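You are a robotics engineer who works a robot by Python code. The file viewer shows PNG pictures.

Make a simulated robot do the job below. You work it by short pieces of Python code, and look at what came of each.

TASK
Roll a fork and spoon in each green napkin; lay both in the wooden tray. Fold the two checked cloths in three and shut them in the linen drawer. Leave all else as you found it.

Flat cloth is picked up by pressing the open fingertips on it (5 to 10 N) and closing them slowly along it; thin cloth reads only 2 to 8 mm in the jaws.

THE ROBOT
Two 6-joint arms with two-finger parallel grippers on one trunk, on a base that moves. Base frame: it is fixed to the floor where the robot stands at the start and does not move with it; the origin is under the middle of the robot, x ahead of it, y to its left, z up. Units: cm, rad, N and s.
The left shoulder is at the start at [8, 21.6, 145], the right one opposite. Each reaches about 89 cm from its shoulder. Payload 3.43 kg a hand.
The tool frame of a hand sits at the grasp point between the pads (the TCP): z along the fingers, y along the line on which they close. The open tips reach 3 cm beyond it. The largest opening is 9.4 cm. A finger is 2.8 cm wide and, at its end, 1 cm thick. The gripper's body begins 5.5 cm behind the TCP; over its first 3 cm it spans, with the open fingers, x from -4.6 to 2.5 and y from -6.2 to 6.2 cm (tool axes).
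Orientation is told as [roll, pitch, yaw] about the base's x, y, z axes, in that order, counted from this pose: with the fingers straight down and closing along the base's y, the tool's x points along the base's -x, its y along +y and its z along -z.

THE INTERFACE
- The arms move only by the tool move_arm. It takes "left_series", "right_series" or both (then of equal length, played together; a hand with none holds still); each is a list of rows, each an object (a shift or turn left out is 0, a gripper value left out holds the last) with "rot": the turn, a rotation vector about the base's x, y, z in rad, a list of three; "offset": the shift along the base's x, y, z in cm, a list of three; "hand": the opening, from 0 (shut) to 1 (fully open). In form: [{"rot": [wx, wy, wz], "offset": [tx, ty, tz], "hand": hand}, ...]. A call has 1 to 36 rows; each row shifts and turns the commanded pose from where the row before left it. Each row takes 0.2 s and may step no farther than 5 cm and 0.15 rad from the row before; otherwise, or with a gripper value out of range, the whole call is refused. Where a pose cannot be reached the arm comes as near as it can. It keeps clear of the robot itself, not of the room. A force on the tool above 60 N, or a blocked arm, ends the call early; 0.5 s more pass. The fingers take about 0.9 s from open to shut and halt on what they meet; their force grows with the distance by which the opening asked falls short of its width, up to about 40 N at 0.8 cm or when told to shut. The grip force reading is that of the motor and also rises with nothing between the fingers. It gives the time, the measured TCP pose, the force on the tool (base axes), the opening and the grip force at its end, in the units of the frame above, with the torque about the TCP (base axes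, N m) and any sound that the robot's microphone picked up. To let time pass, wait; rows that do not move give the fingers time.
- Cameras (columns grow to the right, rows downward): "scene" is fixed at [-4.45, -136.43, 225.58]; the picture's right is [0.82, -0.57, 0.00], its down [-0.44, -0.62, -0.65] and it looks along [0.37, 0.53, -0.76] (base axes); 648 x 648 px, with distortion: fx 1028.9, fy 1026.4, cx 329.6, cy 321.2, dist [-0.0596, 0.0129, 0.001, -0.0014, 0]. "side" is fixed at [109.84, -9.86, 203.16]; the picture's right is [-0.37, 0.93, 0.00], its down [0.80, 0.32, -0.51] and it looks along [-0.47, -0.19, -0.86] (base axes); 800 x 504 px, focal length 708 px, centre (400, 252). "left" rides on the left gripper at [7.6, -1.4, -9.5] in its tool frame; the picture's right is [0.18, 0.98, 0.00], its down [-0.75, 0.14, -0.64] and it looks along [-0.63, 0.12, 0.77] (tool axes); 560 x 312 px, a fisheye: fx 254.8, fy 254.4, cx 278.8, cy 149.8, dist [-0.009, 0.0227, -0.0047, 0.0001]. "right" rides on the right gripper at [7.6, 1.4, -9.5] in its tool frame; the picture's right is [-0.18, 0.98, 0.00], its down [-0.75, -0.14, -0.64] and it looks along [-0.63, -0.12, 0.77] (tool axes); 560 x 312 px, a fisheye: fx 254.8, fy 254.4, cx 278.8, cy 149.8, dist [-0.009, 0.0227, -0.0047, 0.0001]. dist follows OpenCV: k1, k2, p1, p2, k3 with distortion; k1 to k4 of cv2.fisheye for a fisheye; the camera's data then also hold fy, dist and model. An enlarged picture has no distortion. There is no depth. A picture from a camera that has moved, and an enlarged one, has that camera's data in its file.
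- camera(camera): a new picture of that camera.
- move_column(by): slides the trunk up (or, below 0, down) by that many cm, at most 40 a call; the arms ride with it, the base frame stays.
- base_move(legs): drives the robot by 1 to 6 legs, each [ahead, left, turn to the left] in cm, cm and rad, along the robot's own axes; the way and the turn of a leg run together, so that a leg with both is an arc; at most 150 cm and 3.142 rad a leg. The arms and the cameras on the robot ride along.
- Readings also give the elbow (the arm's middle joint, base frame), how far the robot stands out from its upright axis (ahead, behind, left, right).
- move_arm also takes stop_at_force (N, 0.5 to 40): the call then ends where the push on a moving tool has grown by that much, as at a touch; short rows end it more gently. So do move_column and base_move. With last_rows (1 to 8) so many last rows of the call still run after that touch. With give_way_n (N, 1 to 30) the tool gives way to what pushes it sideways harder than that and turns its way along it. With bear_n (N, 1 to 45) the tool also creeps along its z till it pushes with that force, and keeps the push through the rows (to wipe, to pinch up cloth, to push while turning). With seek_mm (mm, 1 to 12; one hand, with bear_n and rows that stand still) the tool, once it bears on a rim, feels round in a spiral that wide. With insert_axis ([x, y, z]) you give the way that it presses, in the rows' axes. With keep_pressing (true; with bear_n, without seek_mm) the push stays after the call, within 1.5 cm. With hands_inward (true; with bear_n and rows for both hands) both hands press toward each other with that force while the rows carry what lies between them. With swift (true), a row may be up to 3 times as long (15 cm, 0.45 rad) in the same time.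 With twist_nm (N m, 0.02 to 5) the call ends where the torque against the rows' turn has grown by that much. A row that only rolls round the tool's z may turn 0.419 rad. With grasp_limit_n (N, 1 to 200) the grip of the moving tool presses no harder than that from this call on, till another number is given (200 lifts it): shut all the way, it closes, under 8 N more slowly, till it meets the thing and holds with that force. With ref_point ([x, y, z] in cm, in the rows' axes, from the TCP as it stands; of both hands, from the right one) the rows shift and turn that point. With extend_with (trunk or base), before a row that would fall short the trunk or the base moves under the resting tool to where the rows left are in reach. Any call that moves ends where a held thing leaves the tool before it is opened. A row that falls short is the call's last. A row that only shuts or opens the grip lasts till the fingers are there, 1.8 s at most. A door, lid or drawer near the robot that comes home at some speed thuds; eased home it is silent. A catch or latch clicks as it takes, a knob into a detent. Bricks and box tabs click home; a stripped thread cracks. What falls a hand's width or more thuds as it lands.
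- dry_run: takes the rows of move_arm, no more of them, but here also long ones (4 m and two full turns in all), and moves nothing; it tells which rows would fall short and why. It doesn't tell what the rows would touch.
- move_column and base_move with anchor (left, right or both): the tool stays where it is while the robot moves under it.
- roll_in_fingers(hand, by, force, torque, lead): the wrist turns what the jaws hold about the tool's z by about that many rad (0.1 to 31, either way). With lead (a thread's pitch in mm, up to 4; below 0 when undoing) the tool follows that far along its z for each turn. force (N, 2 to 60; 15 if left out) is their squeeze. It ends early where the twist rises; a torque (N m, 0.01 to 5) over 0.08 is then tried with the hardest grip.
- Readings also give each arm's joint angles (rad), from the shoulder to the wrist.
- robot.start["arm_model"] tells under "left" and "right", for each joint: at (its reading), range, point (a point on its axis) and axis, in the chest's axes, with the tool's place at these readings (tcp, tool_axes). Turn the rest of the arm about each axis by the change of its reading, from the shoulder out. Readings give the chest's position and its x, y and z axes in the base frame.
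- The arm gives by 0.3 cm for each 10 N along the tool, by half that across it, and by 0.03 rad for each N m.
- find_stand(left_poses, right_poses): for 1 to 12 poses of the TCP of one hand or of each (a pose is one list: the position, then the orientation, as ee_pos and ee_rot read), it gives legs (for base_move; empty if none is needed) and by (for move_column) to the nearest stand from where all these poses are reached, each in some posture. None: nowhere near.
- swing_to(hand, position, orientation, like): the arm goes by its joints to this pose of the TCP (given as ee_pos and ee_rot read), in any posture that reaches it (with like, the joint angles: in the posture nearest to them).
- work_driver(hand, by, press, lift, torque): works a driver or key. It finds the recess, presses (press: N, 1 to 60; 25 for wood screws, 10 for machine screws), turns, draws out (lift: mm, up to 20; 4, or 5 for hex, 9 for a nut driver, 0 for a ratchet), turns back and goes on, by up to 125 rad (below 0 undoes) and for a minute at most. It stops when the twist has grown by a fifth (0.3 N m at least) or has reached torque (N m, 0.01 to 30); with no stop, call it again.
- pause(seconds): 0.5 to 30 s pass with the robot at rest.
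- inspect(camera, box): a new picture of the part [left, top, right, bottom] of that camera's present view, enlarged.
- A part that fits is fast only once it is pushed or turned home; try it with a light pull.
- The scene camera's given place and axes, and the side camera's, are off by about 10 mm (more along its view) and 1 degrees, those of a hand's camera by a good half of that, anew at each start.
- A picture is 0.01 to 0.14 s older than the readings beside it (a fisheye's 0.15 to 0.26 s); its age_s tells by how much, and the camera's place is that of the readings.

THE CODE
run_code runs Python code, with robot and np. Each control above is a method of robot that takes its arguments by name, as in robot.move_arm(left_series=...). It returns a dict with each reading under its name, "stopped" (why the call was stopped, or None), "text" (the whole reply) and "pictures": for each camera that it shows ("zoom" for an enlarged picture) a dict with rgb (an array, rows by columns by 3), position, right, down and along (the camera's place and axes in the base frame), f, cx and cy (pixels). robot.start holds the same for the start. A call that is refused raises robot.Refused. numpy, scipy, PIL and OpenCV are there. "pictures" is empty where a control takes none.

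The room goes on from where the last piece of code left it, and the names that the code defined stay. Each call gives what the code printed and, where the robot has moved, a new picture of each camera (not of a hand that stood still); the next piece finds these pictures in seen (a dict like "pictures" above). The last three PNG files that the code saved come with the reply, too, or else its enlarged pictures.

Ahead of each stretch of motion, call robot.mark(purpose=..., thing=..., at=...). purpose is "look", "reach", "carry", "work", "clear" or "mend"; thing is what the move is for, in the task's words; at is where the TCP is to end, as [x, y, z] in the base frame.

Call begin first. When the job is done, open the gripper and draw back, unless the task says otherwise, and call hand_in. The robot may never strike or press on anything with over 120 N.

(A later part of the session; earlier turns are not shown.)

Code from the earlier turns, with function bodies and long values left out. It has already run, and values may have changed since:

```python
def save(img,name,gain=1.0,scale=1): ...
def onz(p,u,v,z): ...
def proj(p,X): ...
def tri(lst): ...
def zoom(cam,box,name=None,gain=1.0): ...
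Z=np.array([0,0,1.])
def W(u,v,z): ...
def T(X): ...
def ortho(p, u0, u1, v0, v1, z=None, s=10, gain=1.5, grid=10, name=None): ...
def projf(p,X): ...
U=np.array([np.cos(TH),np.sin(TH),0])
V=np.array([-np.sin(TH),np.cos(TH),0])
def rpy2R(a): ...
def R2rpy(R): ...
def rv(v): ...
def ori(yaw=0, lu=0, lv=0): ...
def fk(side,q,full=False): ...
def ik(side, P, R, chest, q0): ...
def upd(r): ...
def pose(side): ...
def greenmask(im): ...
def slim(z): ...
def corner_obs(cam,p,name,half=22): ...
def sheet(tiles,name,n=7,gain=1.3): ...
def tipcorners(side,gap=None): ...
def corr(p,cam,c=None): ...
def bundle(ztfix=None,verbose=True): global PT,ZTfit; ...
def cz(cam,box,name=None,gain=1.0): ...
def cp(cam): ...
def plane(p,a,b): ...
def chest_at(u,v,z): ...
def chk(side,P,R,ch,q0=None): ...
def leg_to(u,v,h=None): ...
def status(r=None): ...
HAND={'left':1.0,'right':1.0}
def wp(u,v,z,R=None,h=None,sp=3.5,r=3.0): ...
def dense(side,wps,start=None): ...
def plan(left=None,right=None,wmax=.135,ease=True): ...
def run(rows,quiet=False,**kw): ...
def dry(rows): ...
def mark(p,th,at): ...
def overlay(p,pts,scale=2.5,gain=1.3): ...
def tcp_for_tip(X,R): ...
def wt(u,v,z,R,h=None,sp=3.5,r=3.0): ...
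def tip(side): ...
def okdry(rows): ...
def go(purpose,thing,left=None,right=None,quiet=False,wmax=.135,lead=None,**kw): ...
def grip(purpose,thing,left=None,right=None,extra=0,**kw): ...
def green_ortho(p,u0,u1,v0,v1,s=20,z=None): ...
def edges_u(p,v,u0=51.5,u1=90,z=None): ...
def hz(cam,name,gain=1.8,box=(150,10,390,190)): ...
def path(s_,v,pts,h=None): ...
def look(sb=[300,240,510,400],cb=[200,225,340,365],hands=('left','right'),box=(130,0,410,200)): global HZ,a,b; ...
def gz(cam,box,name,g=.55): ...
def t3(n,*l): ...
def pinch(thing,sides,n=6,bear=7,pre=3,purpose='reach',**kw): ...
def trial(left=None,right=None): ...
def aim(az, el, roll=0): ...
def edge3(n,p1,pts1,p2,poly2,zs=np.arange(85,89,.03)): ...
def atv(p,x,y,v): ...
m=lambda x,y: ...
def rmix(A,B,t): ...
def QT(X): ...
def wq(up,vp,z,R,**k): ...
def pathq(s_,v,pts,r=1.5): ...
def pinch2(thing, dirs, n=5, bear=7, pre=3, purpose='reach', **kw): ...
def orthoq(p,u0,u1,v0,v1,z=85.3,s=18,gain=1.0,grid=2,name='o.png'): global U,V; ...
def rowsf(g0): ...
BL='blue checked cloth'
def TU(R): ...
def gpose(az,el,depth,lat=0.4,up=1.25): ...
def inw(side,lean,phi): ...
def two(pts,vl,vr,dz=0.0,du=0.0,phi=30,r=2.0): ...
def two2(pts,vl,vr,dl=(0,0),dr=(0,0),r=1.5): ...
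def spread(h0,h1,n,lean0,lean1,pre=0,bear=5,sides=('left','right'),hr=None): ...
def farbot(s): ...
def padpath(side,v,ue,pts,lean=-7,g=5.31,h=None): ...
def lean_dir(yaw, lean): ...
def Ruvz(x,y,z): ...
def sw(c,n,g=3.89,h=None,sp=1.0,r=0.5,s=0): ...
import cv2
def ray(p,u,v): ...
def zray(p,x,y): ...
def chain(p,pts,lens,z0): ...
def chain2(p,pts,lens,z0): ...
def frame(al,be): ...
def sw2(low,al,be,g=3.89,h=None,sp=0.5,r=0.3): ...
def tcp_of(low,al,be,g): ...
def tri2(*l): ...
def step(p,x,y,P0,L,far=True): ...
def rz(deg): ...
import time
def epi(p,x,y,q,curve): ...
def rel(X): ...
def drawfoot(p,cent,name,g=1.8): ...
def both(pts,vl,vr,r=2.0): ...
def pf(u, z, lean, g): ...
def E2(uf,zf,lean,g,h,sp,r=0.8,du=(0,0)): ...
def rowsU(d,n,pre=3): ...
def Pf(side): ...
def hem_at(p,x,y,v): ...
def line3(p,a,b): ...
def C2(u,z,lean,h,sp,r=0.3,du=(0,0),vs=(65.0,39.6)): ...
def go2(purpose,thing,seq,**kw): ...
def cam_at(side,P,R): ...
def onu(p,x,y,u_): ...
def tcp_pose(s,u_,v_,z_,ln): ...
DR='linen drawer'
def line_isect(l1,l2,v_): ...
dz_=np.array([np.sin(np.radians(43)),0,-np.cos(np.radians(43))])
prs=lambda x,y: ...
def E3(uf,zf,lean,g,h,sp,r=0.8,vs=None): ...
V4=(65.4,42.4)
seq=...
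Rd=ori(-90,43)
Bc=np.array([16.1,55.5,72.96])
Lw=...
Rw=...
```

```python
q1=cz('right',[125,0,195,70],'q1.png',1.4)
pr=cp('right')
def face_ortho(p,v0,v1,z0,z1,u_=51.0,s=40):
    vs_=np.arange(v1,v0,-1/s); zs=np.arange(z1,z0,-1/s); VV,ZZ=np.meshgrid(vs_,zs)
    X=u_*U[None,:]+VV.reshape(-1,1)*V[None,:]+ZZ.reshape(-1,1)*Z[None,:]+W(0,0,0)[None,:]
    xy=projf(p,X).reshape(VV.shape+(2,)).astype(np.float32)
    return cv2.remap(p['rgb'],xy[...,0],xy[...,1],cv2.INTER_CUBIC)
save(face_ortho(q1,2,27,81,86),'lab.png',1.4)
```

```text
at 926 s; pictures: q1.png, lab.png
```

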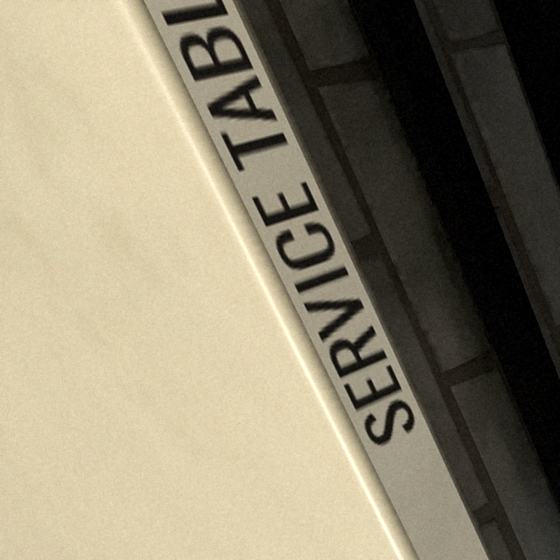

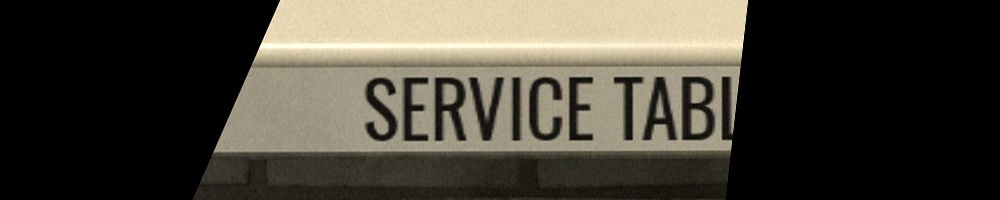

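```python
mark('reach',DR,W(15.03,55.5,74.08))
r=upd(robot.move_arm(left_series=[{'hand':0.0}])); HAND['left']=0.0
st=[0.4,0.8,1.2]+[1.6]*16+[1.2,0.8,0.5]
print(sum(st), robot.dry_run(left_series=[{'offset':list(map(float,U*d))} for d in st+[3.0]])['text'][:200])
mark('work',DR,W(47.12,55.5,74.1))
r=upd(robot.move_arm(left_series=[{'offset':list(map(float,U*d))} for d in st],give_way_n=12)); status(r); print(r['stopped'])
```

```text
30.5 every row is in reach
left uvz [44.77 55.6  74.11] dir [ 0.67 -0.01 -0.74] y [0.74 0.01 0.67] F [-16.7   0.1   5.6] gap 1.17 gF 40.1 q [ -2.   6.  76.  -2. -40. -87.]
right uvz [25.51 18.01 98.76] dir [ 0.44  0.   -0.9 ] y [-0.9  -0.   -0.44] F [0.9 0.9 1.3] gap 3.5 gF 0.1 q [  -9.   -7.  143.   -4. -111.  -83.]
t 932.1 chest [-15.3  35.7 133. ] hd -0.412
  | left joints allow a turn about the tool's z of: [1.396, -4.538]
None
at 932 s; pictures: scene, left, side
```

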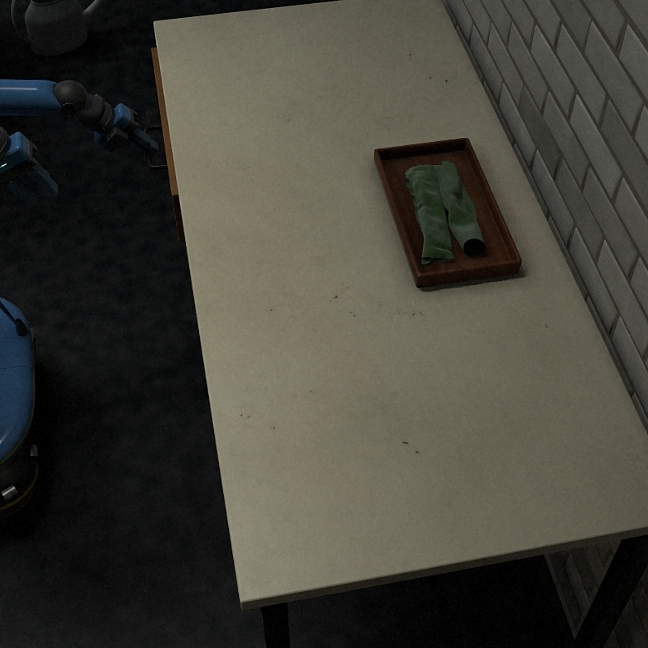

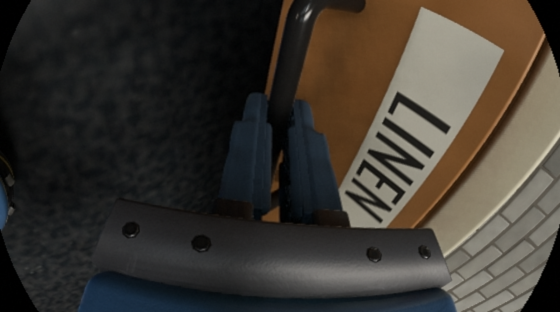

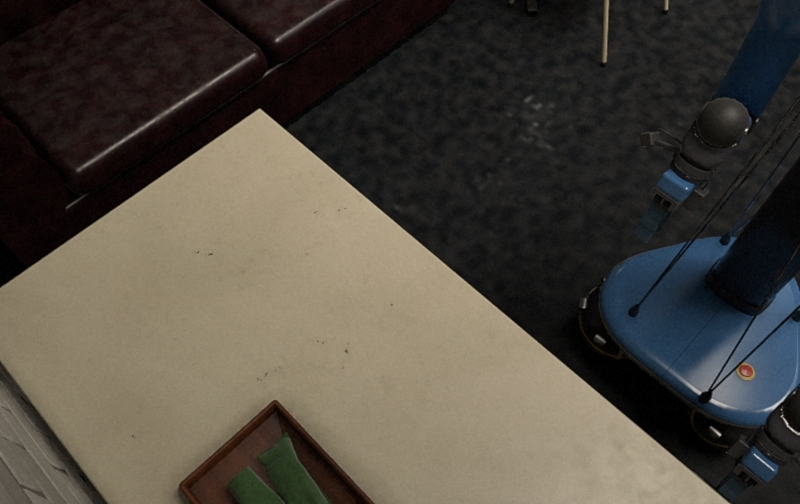

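```python
r=upd(robot.move_arm(left_series=[{'offset':list(map(float,U*0.3))}]*11,stop_at_force=9)); status(r); print(r['stopped']); print(r['text'][-500:])
```

```text
STOPPED stopped in row 11 (left hand): the force on the tool changed by as much as was asked; the commanded pose now lies on the row's line, as far along as the tool got
left uvz [47.14 55.61 74.09] dir [ 0.67 -0.01 -0.74] y [0.74 0.01 0.67] F [-3.4  0.3  3.9] gap 1.17 gF 39.5 q [ -2.  10.  71.  -2. -39. -87.]
right uvz [25.63 17.98 98.73] dir [ 0.44  0.   -0.9 ] y [-0.9  -0.   -0.44] F [2.5 1.2 1.3] gap 3.5 gF 0.0 q [  -9.   -7.  143.   -4. -111.  -83.]
t 934.9 chest [-15.2  35.6 133. ] hd -0.41
  | left joints allow a turn about the tool's z of: [1.396, -4.538]
  | heard: thud
  | stopped in row 11 (left hand): the force on the tool changed by as much as was asked; the commanded pose now lies on the row's line, as far along as the tool got
stopped in row 11 (left hand): the force on the tool changed by as much as was asked; the commanded pose now lies on the row's line, as far along as the tool got
15.9, 96.6]
left joints allow a turn about the tool's z of: [1.396, -4.538]
trunk travel left (down, up): [-66.2, 17.8]
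robot x, y, heading: [0.59, 38.61, -0.41]
stands out: [65.0, 40.0, 35.0, 36.0]
chest position: [0.44, 38.72, 133.05]
chest axes: [[0.9162, -0.4007, 0.0016], [0.4007, 0.9162, 0.0003], [-0.0016, 0.0004, 1.0]]
heard: thud
stopped in row 11 (left hand): the force on the tool changed by as much as was asked; the commanded pose now lies on the row's line, as far along as the tool got
at 935 s; pictures: scene, left, side
```

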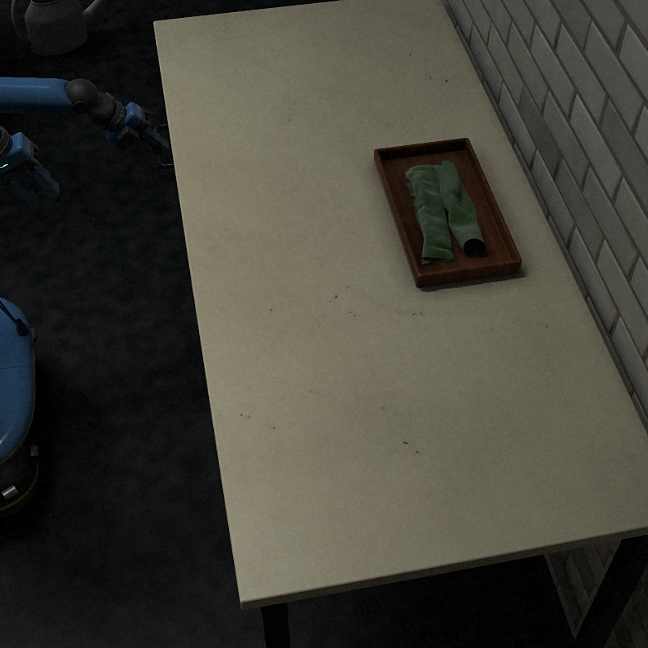

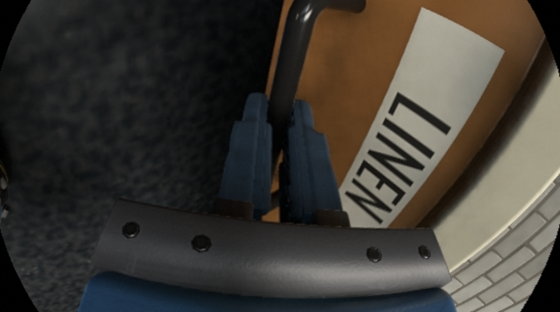

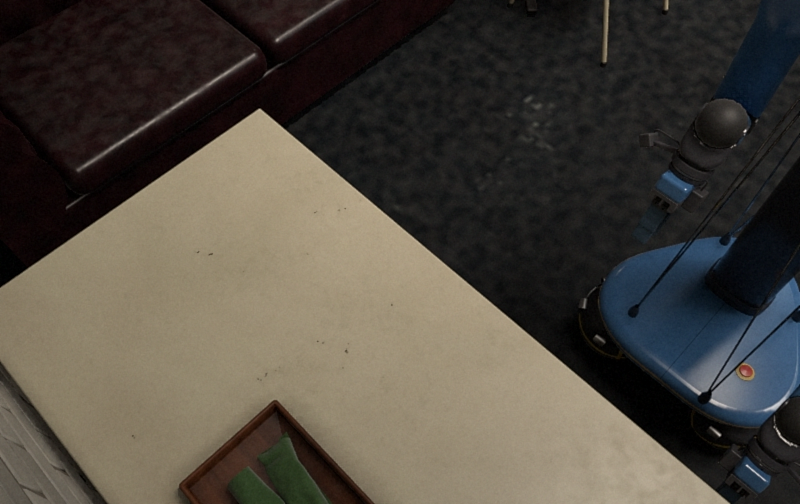

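```python
tp=tip('left'); Rd=pose('left')[1]
Lw=[wt(tp[0]-0.05,tp[1],tp[2],Rd,h=0.28,sp=0.02,r=0.01),wt(tp[0]-3.2,tp[1],tp[2]+3.5,ori(-90,42),h=0.28,sp=1.5,r=1.5),wt(37,56,84,ori(-90,35),h=0.7,sp=3.2,r=3),wt(29,56.5,93,ori(-90,28),h=1.0,sp=3)]
print(trial(Lw))
r=go('clear',DR,left=Lw)
a8=cz('scene',[360,125,540,305],'s8.png',1.9)
b7=cz('side',[160,385,390,504],'c7.png',1.6)
p6=cz('left',[140,0,460,220],'l6.png',1.5)
```

```text
(15, 'every row is in reach')
left uvz [27.76 56.55 95.66] dir [ 0.48  0.   -0.88] y [ 0.88 -0.01  0.48] F [-0.2  0.8  0.4] gap 9.38 gF 0.0 q [  -2.   -9.  138.   -1. -100.  -89.]
right uvz [25.72 18.02 98.66] dir [ 0.44  0.   -0.9 ] y [-0.9  -0.   -0.44] F [1.5 2.7 0.5] gap 3.5 gF 0.0 q [  -9.   -7.  143.   -4. -111.  -83.]
t 939.5 chest [-15.   35.7 133. ] hd -0.41
  | left joints allow a turn about the tool's z of: [1.396, -4.538]
at 939 s; pictures: scene, left, side, s8.png, c7.png, l6.png
```

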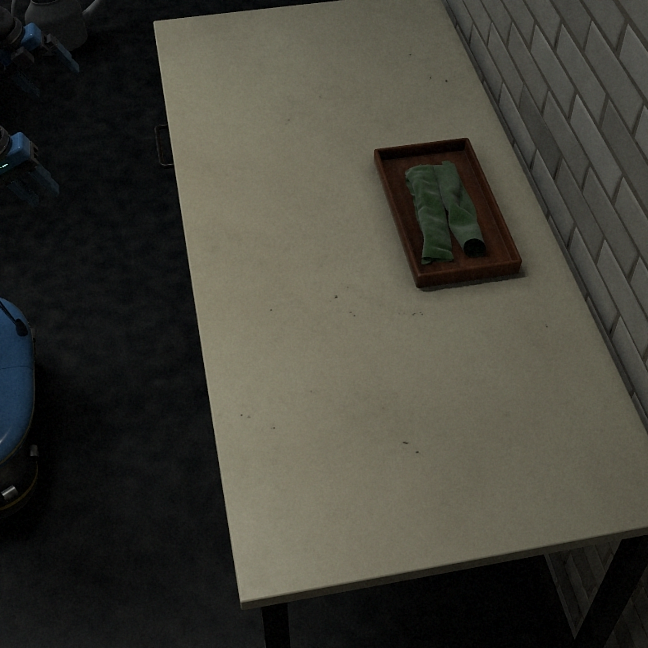

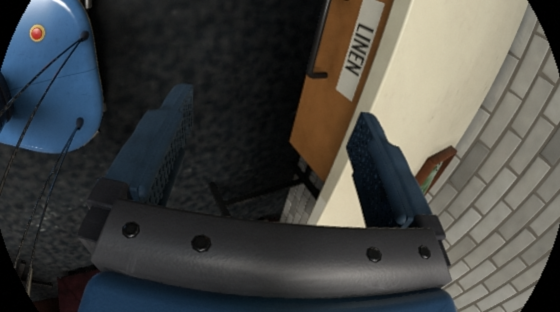

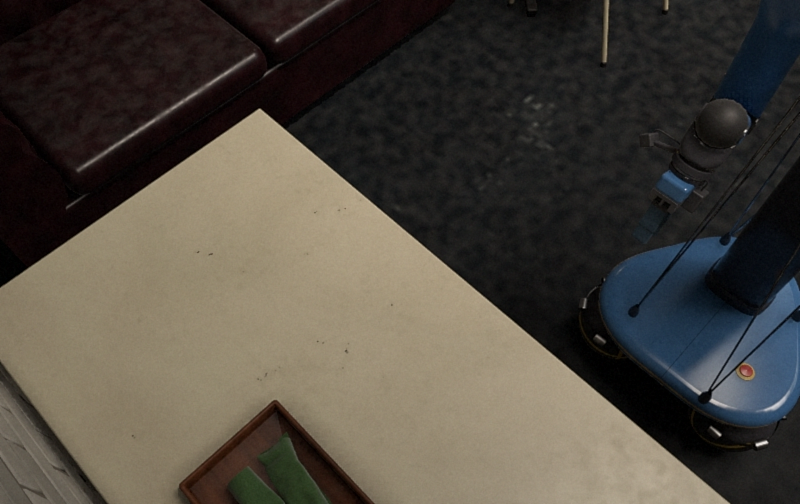

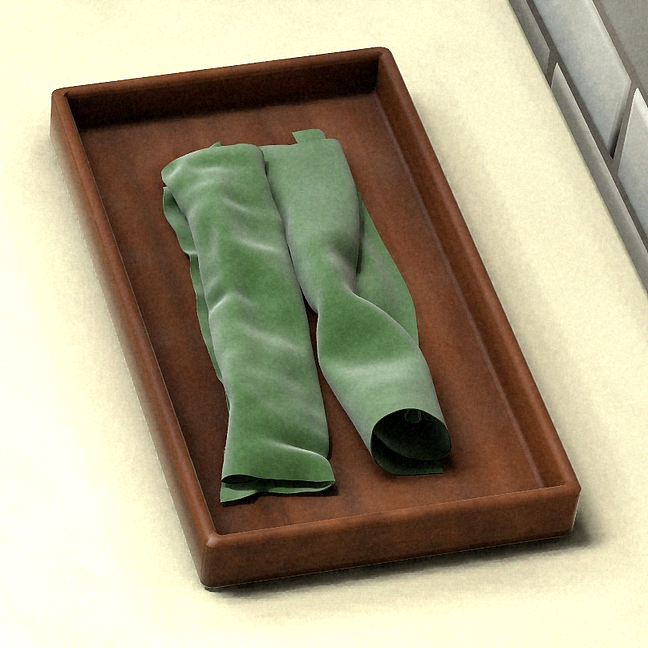

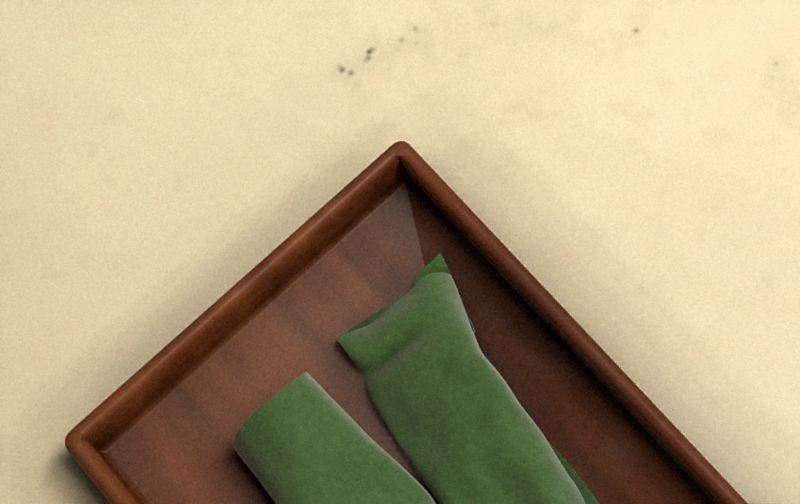

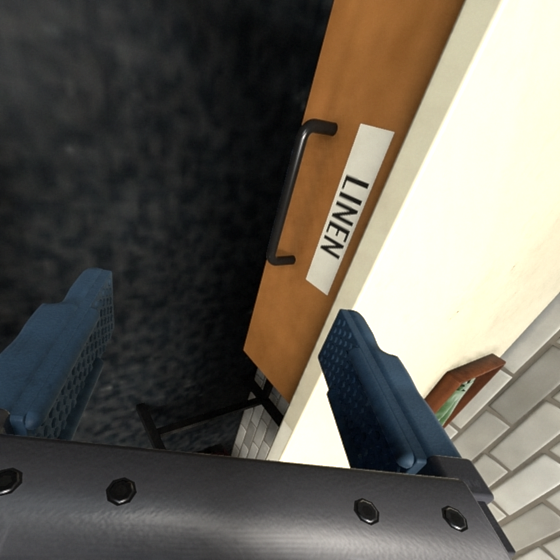

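```python
from PIL import Image
for c in ("scene","side"):
    r=robot.camera(camera=c)
    Image.fromarray(np.asarray(r["pictures"][c]["rgb"]).astype(np.uint8)).save(f"final_{c}.png")
print("ok")
```

```text
ok
at 939 s; pictures: final_scene.png, final_side.png
```

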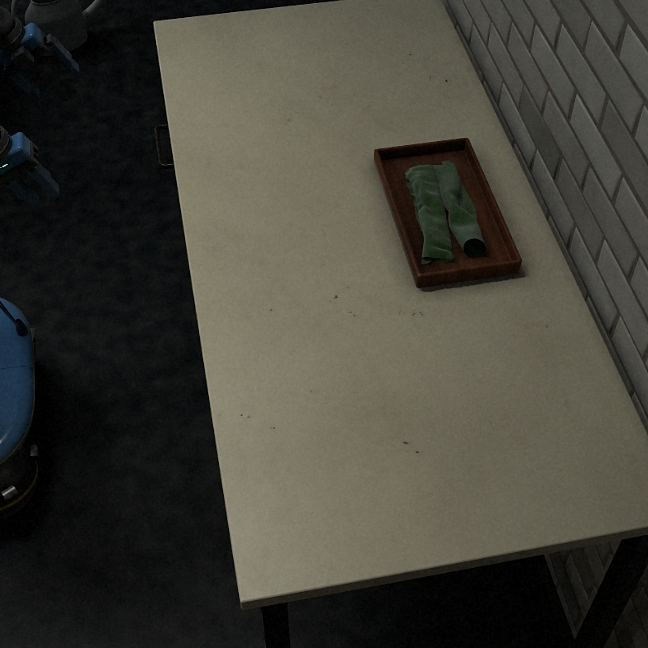

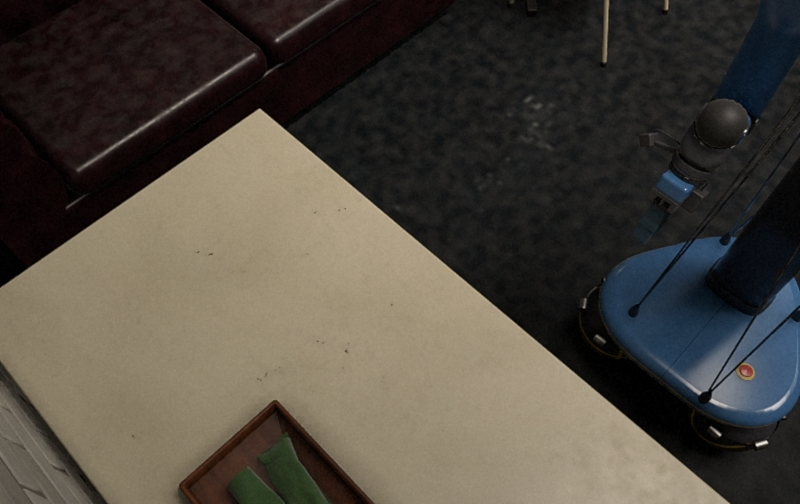

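Request:
hand_in()

```text
Handed in.
```

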